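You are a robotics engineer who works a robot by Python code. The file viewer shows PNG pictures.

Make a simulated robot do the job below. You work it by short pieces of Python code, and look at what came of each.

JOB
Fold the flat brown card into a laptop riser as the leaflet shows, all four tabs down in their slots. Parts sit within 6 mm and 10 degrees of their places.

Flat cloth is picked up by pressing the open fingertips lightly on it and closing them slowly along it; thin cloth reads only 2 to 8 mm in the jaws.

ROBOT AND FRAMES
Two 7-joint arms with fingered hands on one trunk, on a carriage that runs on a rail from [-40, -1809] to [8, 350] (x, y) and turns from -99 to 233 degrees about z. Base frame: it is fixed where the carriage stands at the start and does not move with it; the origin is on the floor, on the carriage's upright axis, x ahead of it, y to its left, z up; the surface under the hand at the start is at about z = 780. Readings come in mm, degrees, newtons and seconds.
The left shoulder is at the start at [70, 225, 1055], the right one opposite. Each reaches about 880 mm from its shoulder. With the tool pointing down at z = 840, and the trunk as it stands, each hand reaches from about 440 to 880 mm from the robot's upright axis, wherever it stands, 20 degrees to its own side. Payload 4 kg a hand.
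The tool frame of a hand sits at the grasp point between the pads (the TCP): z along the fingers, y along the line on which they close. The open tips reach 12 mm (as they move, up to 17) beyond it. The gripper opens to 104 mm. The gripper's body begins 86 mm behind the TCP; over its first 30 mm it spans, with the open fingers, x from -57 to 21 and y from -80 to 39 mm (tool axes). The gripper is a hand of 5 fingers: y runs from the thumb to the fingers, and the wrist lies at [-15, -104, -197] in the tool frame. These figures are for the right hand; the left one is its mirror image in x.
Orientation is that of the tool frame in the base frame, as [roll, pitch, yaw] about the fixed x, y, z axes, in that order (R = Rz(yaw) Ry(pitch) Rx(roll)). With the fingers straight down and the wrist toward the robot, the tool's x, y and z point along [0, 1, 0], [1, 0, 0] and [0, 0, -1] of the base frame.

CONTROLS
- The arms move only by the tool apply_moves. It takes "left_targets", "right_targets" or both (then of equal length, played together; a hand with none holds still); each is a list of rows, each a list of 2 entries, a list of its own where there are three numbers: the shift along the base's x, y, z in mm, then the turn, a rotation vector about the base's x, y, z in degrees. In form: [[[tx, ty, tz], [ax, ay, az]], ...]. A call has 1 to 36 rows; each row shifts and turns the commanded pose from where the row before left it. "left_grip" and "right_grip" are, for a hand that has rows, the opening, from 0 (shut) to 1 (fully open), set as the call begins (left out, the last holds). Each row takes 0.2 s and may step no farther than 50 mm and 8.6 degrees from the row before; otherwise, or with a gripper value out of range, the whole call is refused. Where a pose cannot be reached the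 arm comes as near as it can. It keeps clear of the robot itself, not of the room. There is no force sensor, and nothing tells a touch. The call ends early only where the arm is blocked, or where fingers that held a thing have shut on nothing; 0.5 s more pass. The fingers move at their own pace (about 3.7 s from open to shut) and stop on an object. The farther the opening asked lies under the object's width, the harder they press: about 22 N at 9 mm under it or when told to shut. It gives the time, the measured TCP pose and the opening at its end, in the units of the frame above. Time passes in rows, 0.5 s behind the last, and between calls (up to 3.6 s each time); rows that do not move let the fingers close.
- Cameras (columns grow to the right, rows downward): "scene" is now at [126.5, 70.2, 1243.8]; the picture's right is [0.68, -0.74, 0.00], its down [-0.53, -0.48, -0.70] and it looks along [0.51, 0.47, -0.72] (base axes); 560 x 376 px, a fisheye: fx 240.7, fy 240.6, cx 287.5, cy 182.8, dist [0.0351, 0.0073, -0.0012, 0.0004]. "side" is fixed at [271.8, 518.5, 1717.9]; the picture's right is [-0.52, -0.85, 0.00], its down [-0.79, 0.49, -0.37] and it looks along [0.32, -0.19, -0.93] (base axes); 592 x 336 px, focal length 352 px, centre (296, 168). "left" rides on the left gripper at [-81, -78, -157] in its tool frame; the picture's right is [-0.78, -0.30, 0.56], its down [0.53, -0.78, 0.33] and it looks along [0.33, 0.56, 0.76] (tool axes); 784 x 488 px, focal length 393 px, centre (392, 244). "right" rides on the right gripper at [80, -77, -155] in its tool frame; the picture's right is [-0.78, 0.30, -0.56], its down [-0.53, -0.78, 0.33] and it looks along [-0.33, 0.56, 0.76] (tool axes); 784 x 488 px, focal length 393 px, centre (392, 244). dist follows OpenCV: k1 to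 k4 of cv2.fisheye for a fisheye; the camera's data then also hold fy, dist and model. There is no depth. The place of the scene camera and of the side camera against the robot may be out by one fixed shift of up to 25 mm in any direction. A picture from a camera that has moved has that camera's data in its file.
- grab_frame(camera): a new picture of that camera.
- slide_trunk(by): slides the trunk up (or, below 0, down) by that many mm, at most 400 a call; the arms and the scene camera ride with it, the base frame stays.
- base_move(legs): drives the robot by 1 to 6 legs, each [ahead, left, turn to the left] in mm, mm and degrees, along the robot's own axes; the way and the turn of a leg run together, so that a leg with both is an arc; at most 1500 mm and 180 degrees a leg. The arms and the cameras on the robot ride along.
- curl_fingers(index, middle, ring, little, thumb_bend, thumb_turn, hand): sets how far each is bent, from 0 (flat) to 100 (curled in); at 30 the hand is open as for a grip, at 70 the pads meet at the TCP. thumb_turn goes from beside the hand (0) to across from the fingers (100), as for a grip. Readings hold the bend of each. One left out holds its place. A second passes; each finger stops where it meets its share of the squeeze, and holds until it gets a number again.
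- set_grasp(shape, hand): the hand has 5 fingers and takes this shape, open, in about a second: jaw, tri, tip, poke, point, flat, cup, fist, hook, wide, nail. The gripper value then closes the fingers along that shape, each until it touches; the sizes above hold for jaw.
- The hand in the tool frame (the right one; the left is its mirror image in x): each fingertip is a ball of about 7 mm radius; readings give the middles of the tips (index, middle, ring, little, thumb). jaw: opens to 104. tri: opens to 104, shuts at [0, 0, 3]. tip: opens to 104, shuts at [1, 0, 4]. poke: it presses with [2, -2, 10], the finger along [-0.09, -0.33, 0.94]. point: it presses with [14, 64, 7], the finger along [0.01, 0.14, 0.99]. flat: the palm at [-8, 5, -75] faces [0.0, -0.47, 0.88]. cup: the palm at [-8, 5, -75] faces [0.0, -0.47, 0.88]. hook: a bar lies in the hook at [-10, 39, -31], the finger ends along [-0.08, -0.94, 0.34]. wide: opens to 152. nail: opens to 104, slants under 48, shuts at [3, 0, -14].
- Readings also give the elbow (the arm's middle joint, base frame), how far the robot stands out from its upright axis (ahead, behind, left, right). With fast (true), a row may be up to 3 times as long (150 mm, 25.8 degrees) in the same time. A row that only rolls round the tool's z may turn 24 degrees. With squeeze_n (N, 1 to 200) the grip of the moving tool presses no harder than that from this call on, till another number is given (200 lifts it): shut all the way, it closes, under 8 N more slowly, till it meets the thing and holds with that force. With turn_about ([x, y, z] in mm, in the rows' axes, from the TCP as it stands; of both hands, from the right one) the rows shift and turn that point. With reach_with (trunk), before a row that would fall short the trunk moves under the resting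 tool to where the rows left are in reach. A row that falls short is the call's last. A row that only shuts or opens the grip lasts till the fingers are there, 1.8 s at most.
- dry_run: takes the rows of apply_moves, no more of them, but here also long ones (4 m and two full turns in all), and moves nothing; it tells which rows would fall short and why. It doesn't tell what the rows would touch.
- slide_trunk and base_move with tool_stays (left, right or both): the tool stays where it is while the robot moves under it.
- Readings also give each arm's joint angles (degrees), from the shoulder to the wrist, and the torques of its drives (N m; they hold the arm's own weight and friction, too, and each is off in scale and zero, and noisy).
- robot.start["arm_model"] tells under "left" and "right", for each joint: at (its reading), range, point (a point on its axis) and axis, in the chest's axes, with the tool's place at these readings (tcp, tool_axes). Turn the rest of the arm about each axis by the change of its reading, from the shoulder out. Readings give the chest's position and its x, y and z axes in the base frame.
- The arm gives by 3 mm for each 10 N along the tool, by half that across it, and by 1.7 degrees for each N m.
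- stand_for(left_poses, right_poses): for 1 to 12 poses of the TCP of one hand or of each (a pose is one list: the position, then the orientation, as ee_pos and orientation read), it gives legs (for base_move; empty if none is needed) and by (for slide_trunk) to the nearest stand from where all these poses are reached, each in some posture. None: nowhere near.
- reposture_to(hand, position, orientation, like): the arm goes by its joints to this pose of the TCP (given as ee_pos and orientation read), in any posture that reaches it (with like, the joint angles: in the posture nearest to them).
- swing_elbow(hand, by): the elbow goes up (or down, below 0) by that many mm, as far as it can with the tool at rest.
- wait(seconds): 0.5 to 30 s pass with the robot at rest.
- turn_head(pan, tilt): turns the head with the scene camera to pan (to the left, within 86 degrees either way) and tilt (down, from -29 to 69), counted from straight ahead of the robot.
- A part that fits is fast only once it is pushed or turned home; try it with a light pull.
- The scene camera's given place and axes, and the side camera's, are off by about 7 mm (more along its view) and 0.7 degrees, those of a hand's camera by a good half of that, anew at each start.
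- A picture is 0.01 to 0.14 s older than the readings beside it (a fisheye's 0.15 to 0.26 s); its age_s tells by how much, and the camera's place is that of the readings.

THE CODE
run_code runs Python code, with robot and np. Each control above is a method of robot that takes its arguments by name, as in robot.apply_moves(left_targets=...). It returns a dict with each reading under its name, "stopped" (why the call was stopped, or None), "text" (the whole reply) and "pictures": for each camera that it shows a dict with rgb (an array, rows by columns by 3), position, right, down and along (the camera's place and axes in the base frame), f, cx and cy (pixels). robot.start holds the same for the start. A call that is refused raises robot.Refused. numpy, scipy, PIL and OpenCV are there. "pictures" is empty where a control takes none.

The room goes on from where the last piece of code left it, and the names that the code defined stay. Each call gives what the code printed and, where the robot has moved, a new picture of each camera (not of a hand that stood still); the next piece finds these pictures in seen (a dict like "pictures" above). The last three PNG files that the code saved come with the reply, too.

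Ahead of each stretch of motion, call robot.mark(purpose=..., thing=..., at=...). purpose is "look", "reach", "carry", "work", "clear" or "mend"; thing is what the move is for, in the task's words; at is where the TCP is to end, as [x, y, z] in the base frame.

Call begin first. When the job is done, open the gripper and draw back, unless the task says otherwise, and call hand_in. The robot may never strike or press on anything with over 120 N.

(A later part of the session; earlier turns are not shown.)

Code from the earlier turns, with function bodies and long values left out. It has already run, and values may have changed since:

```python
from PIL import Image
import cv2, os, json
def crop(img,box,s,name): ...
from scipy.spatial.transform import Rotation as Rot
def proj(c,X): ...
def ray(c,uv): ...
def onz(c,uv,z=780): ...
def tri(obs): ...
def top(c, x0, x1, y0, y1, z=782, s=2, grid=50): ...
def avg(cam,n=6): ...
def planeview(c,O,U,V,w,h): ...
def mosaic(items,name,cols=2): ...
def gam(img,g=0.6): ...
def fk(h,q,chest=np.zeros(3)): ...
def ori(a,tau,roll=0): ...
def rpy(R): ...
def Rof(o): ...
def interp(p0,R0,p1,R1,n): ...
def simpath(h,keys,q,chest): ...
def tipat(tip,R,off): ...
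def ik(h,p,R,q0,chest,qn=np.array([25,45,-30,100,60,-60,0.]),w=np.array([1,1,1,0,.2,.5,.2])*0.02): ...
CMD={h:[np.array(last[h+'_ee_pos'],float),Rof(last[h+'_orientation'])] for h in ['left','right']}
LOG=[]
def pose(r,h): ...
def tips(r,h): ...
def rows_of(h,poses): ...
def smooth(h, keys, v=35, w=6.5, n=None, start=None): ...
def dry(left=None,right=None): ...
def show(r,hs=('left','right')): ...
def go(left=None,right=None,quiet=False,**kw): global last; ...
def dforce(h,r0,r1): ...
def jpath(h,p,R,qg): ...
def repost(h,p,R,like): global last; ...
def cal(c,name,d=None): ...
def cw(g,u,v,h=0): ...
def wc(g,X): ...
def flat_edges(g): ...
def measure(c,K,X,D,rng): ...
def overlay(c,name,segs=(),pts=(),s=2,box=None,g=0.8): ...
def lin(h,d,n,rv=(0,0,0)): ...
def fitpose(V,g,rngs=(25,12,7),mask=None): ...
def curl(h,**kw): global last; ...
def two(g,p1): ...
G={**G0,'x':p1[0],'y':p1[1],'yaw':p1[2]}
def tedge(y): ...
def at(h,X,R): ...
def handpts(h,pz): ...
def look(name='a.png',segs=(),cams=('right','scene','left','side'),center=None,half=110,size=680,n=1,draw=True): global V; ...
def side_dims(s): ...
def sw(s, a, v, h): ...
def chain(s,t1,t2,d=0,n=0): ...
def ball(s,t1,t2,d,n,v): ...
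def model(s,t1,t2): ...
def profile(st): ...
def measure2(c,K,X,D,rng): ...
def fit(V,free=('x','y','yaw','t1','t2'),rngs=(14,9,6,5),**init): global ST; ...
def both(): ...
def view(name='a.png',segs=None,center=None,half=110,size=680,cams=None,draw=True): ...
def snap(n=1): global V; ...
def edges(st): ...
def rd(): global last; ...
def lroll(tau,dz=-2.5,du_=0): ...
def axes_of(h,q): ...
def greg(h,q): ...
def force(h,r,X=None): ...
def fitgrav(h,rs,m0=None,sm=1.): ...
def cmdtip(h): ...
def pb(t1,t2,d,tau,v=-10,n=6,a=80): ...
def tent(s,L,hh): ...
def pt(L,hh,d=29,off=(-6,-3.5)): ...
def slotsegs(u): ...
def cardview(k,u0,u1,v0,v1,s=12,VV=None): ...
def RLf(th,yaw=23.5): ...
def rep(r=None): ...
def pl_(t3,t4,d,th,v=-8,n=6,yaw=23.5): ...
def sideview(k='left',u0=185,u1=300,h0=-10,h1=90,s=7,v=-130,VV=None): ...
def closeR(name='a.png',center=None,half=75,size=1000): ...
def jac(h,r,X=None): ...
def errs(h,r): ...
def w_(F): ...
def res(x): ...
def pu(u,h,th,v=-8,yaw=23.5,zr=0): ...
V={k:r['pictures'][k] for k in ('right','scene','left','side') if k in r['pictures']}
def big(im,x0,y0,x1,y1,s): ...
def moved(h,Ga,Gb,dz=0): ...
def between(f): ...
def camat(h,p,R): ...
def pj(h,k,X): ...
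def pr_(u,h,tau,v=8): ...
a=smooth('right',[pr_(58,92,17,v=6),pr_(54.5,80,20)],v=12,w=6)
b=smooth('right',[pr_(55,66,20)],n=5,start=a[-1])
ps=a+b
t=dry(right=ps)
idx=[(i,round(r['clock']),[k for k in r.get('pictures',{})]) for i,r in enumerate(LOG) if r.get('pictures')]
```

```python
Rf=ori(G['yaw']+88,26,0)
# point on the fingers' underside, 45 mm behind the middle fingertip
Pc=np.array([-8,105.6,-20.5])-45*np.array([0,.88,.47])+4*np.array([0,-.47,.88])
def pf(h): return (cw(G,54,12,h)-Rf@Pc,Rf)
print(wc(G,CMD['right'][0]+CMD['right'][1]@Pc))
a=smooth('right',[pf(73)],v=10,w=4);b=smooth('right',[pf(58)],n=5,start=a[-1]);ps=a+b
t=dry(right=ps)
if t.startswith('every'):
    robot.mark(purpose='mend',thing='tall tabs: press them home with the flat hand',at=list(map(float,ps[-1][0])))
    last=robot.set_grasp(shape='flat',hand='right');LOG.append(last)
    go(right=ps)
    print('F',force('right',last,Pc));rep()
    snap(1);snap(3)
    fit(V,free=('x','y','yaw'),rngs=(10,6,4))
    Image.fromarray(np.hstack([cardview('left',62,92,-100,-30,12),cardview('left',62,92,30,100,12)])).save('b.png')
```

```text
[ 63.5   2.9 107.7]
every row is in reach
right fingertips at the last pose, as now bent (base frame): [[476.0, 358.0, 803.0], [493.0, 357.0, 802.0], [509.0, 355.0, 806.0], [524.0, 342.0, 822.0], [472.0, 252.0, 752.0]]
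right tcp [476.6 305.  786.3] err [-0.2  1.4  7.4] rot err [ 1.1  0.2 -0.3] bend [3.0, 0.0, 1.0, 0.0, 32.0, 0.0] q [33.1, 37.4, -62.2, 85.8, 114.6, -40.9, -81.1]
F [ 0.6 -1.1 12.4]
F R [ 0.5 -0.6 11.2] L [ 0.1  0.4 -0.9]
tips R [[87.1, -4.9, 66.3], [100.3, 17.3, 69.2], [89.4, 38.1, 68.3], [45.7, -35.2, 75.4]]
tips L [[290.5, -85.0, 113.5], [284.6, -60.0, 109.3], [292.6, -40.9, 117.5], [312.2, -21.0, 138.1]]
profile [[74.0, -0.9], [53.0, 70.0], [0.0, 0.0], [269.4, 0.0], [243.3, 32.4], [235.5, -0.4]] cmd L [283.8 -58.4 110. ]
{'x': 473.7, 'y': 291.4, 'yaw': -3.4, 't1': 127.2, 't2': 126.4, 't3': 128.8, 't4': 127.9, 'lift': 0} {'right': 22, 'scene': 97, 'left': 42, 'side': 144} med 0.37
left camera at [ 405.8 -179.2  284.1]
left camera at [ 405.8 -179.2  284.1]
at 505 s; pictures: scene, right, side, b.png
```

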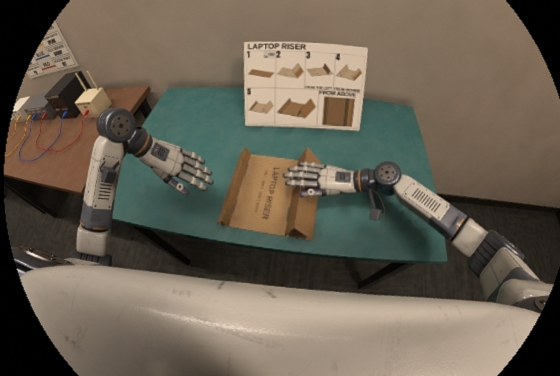

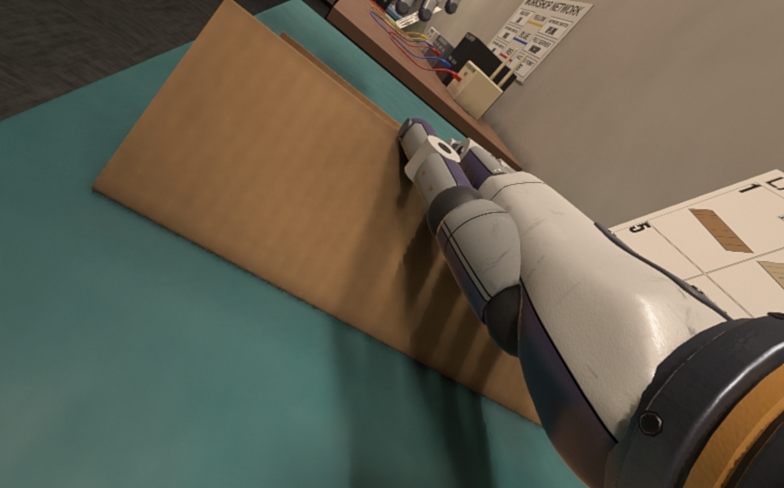

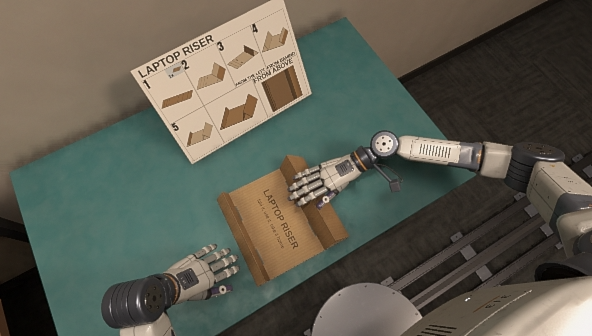

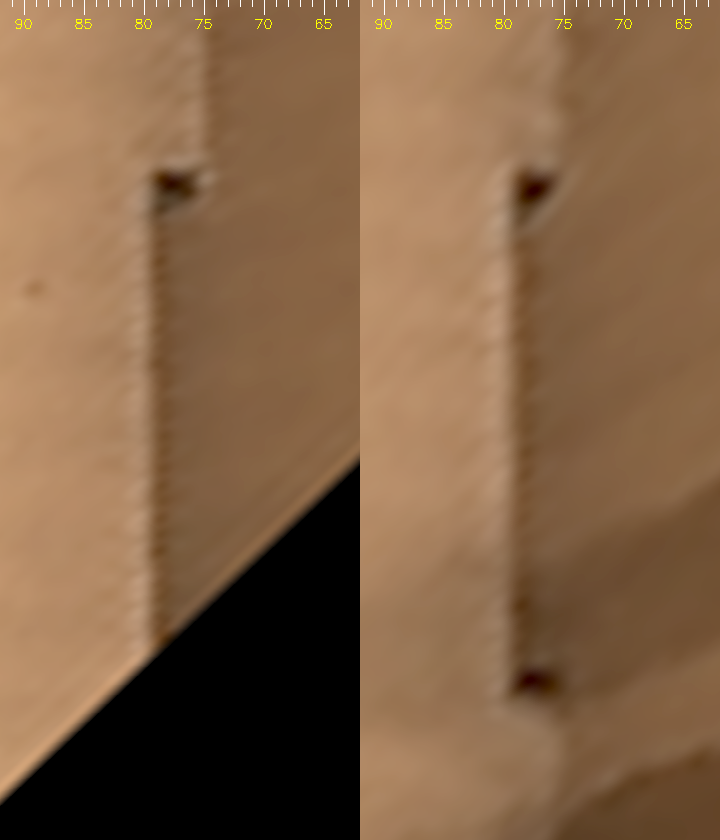

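```python
p,R=CMD['right']
ps=smooth('right',[(p+w_([0,0,35]),R),(p+w_([-50,-30,140]),Rot.from_rotvec(w_([0,1,0])*-14,degrees=True).as_matrix()@R)],v=22)
t=dry(right=ps)
if t.startswith('every'):
    robot.mark(purpose='clear',thing='folded laptop riser',at=list(map(float,ps[-1][0])))
    go(right=ps,right_grip=1)
    snap(1);snap(4)
    fit(V,free=('x','y','yaw'),rngs=(10,6,4))
    fit(V,free=('x','y','yaw','t1','t2','t3','t4'),rngs=(4,3))
    rep()
    view(center=cw(G,140,-20,20),half=200,segs=[],draw=False)
    Image.fromarray(np.hstack([cardview('left',62,92,-100,-30,12),cardview('left',62,92,30,100,12),cardview('right',220,250,-100,-30,12),cardview('right',220,250,30,100,12)])).save('b.png')
```

```text
every row is in reach
right fingertips at the last pose, as now bent (base frame): [[441.0, 342.0, 961.0], [464.0, 353.0, 961.0], [485.0, 342.0, 964.0], [504.0, 317.0, 973.0], [408.0, 306.0, 981.0]]
right tcp [444.5 255.9 919.5] err [0.7 0.4 0.6] rot err [ 0.1 -0.  -0.1] bend [0.0, 0.0, 1.0, 0.0, 71.0, 0.0] q [53.4, 54.0, -71.3, 114.0, 94.9, -45.6, -39.8]
{'x': 473.2, 'y': 290.3, 'yaw': -3.6, 't1': 127.2, 't2': 126.4, 't3': 128.8, 't4': 127.9, 'lift': 0} {'right': 89, 'scene': 87, 'left': 42, 'side': 151} med 0.46
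{'x': 473.0, 'y': 289.5, 'yaw': -3.7, 't1': 128.3, 't2': 124.5, 't3': 125.6, 't4': 131.6, 'lift': 0} {'right': 84, 'scene': 86, 'left': 43, 'side': 151} med 0.35
F R [-1.3 -0.2  0.3] L [ 0.3  0.2 -0.3]
tips R [[53.5, -35.4, 179.6], [64.5, -12.1, 178.0], [53.9, 8.7, 180.1], [10.6, -64.7, 193.3]]
tips L [[289.9, -83.8, 113.9], [284.0, -58.8, 109.7], [292.0, -39.7, 117.9], [311.7, -19.9, 138.5]]
profile [[76.3, -1.7], [54.5, 68.9], [0.0, 0.0], [269.4, 0.0], [245.1, 33.8], [237.7, 0.9]] cmd L [284.6 -59.  110. ]
left camera at [ 406.4 -179.6  284.2]
left camera at [ 406.4 -179.6  284.2]
right camera at [-145.5 -111.8  279.1]
right camera at [-145.5 -111.8  279.1]
at 507 s; pictures: scene, right, side, a.png, b.png
```

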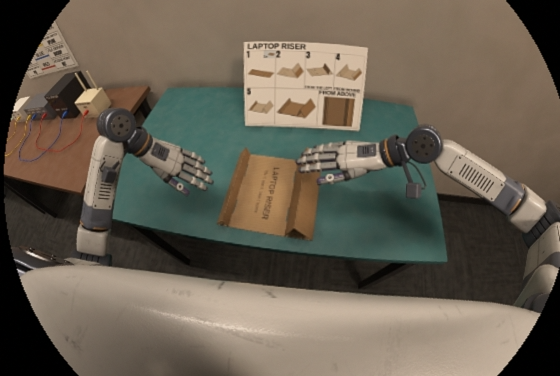

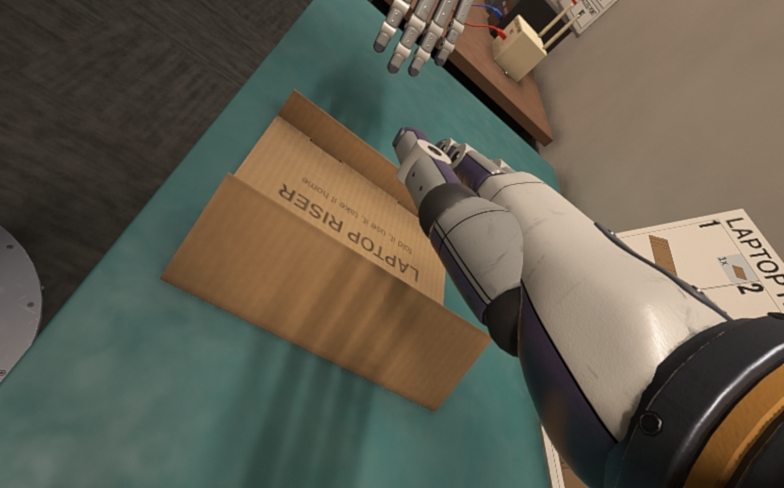

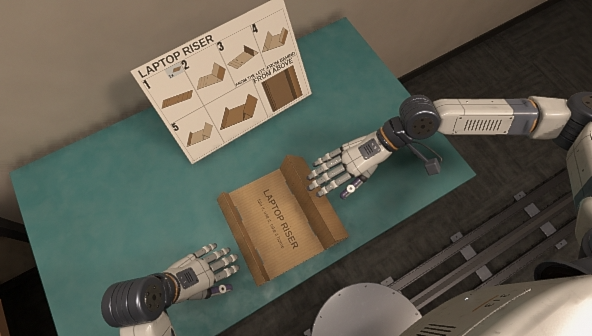

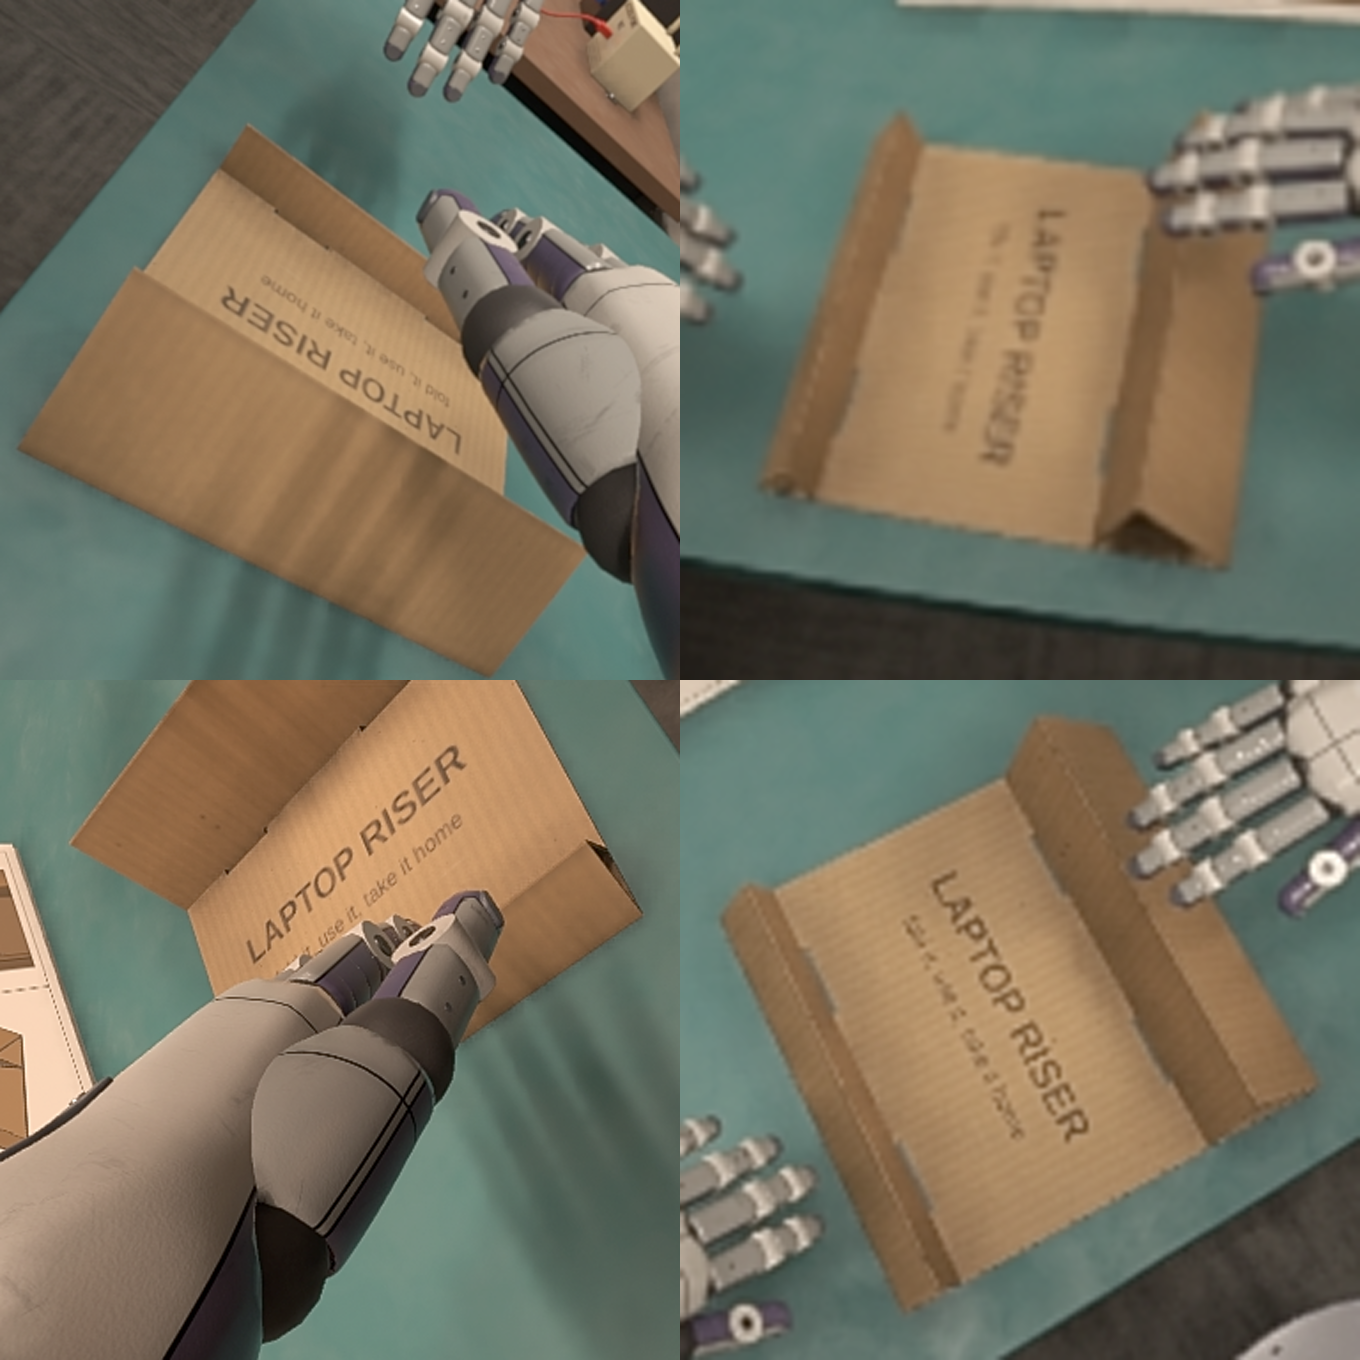

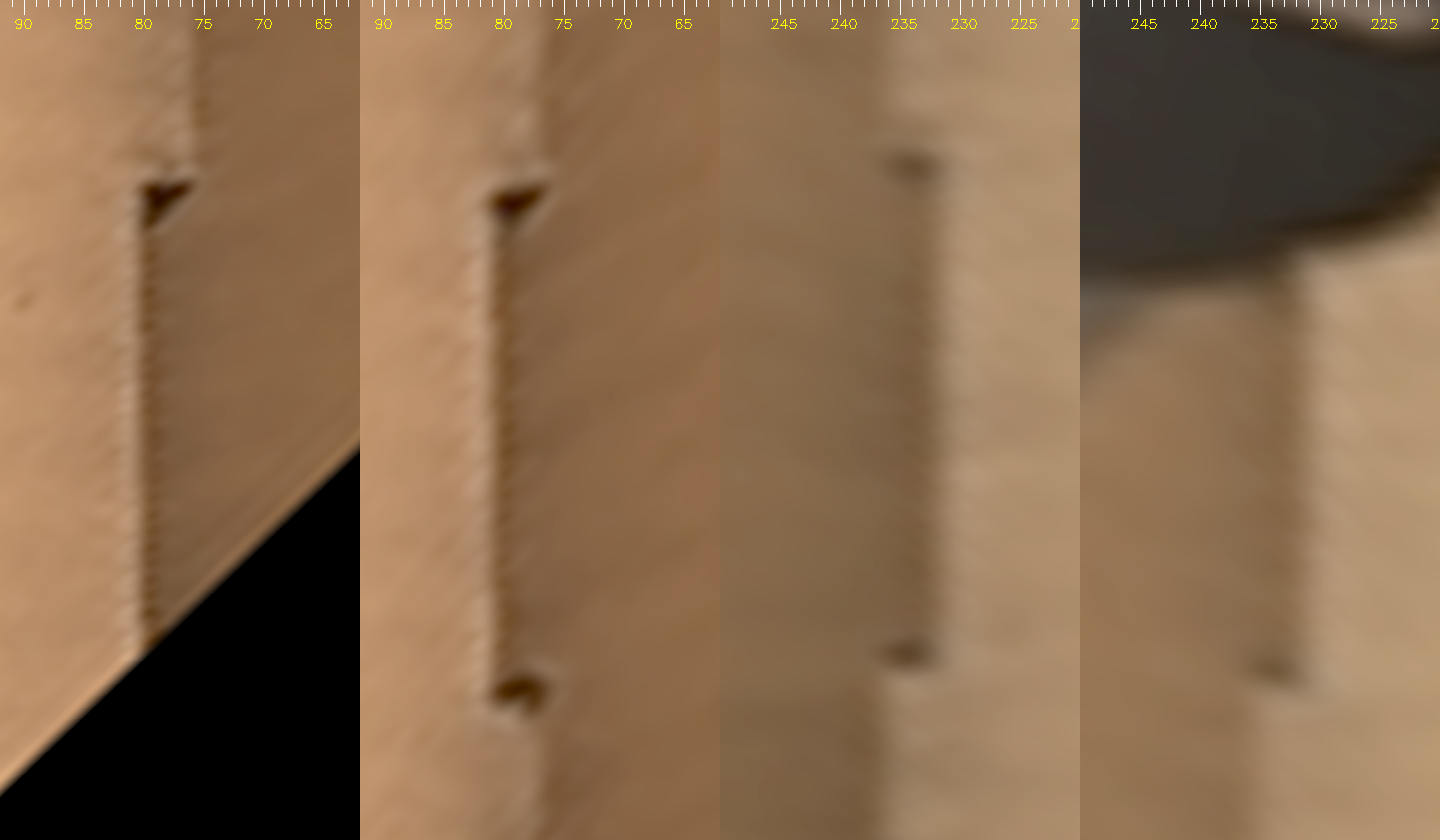

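```python
snap(5)
Image.fromarray(cv2.resize(V['side']['rgb'][0:300,120:380],None,fx=4.5,fy=4.5,interpolation=cv2.INTER_CUBIC)).save('a.png')
Image.fromarray(np.hstack([cardview('left',62,92,-100,-30,10),cardview('left',62,92,30,100,10),cardview('right',220,250,-100,-30,10),cardview('right',220,250,30,100,10)])).save('b.png')
```

```text
left camera at [ 406.4 -179.6  284.2]
left camera at [ 406.4 -179.6  284.2]
right camera at [-145.5 -111.8  279.1]
right camera at [-145.5 -111.8  279.1]
at 507 s; pictures: a.png, b.png
```

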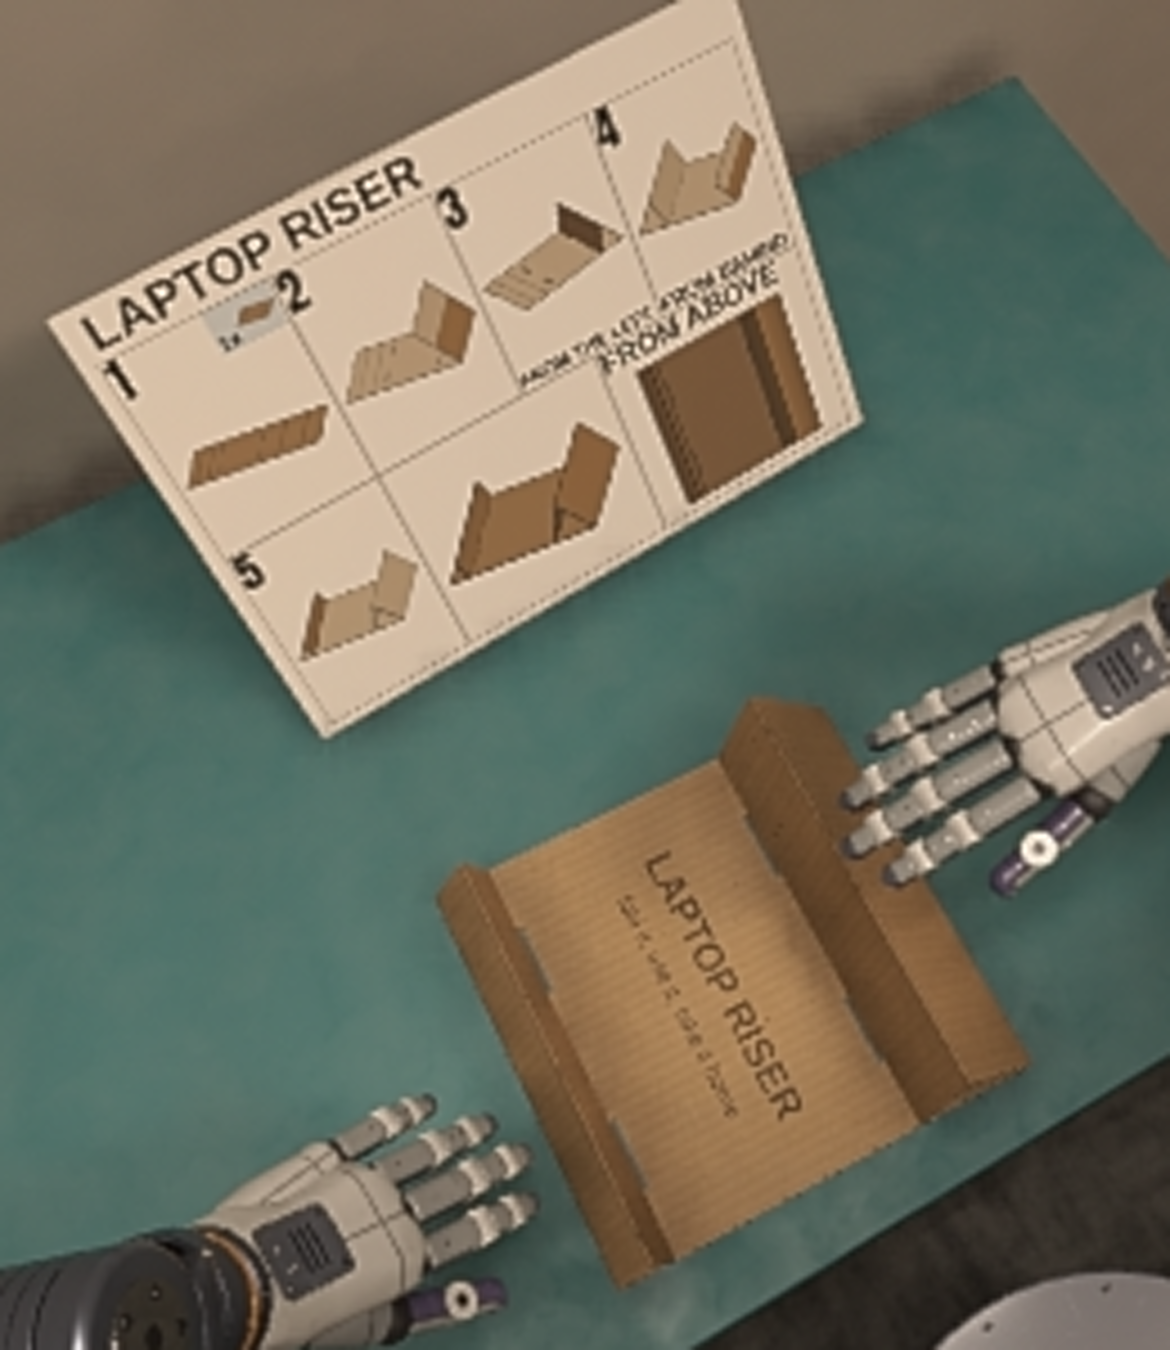

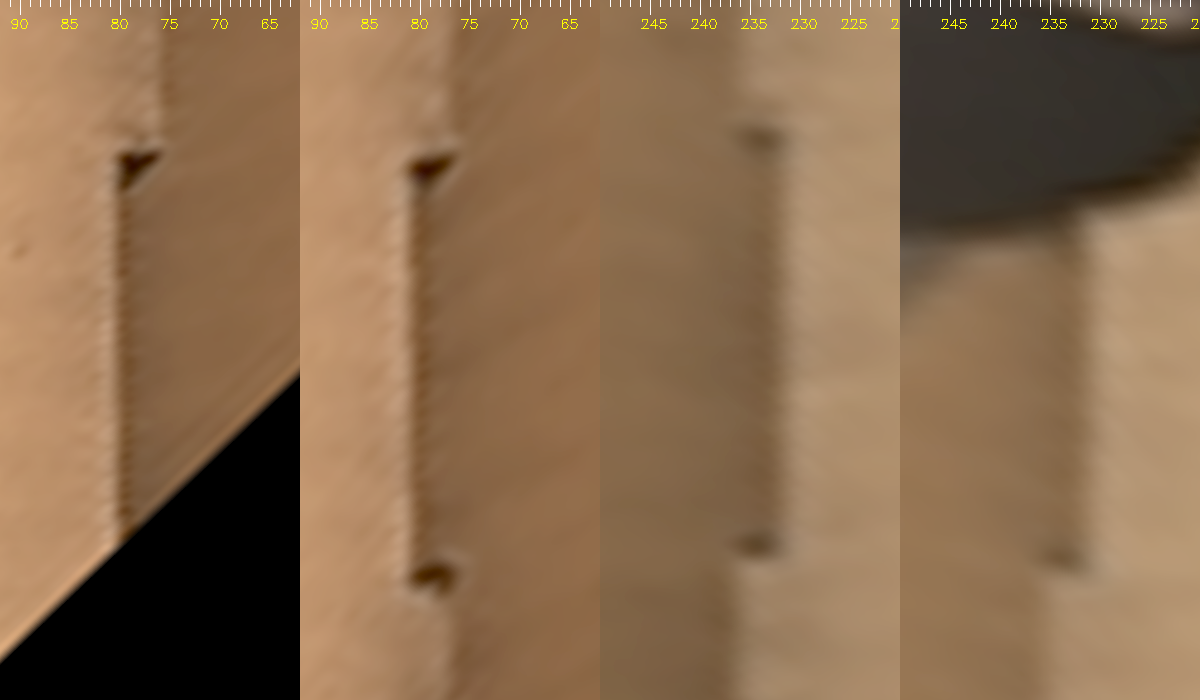

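Request:
hand_in()

```text
Handed in.
```

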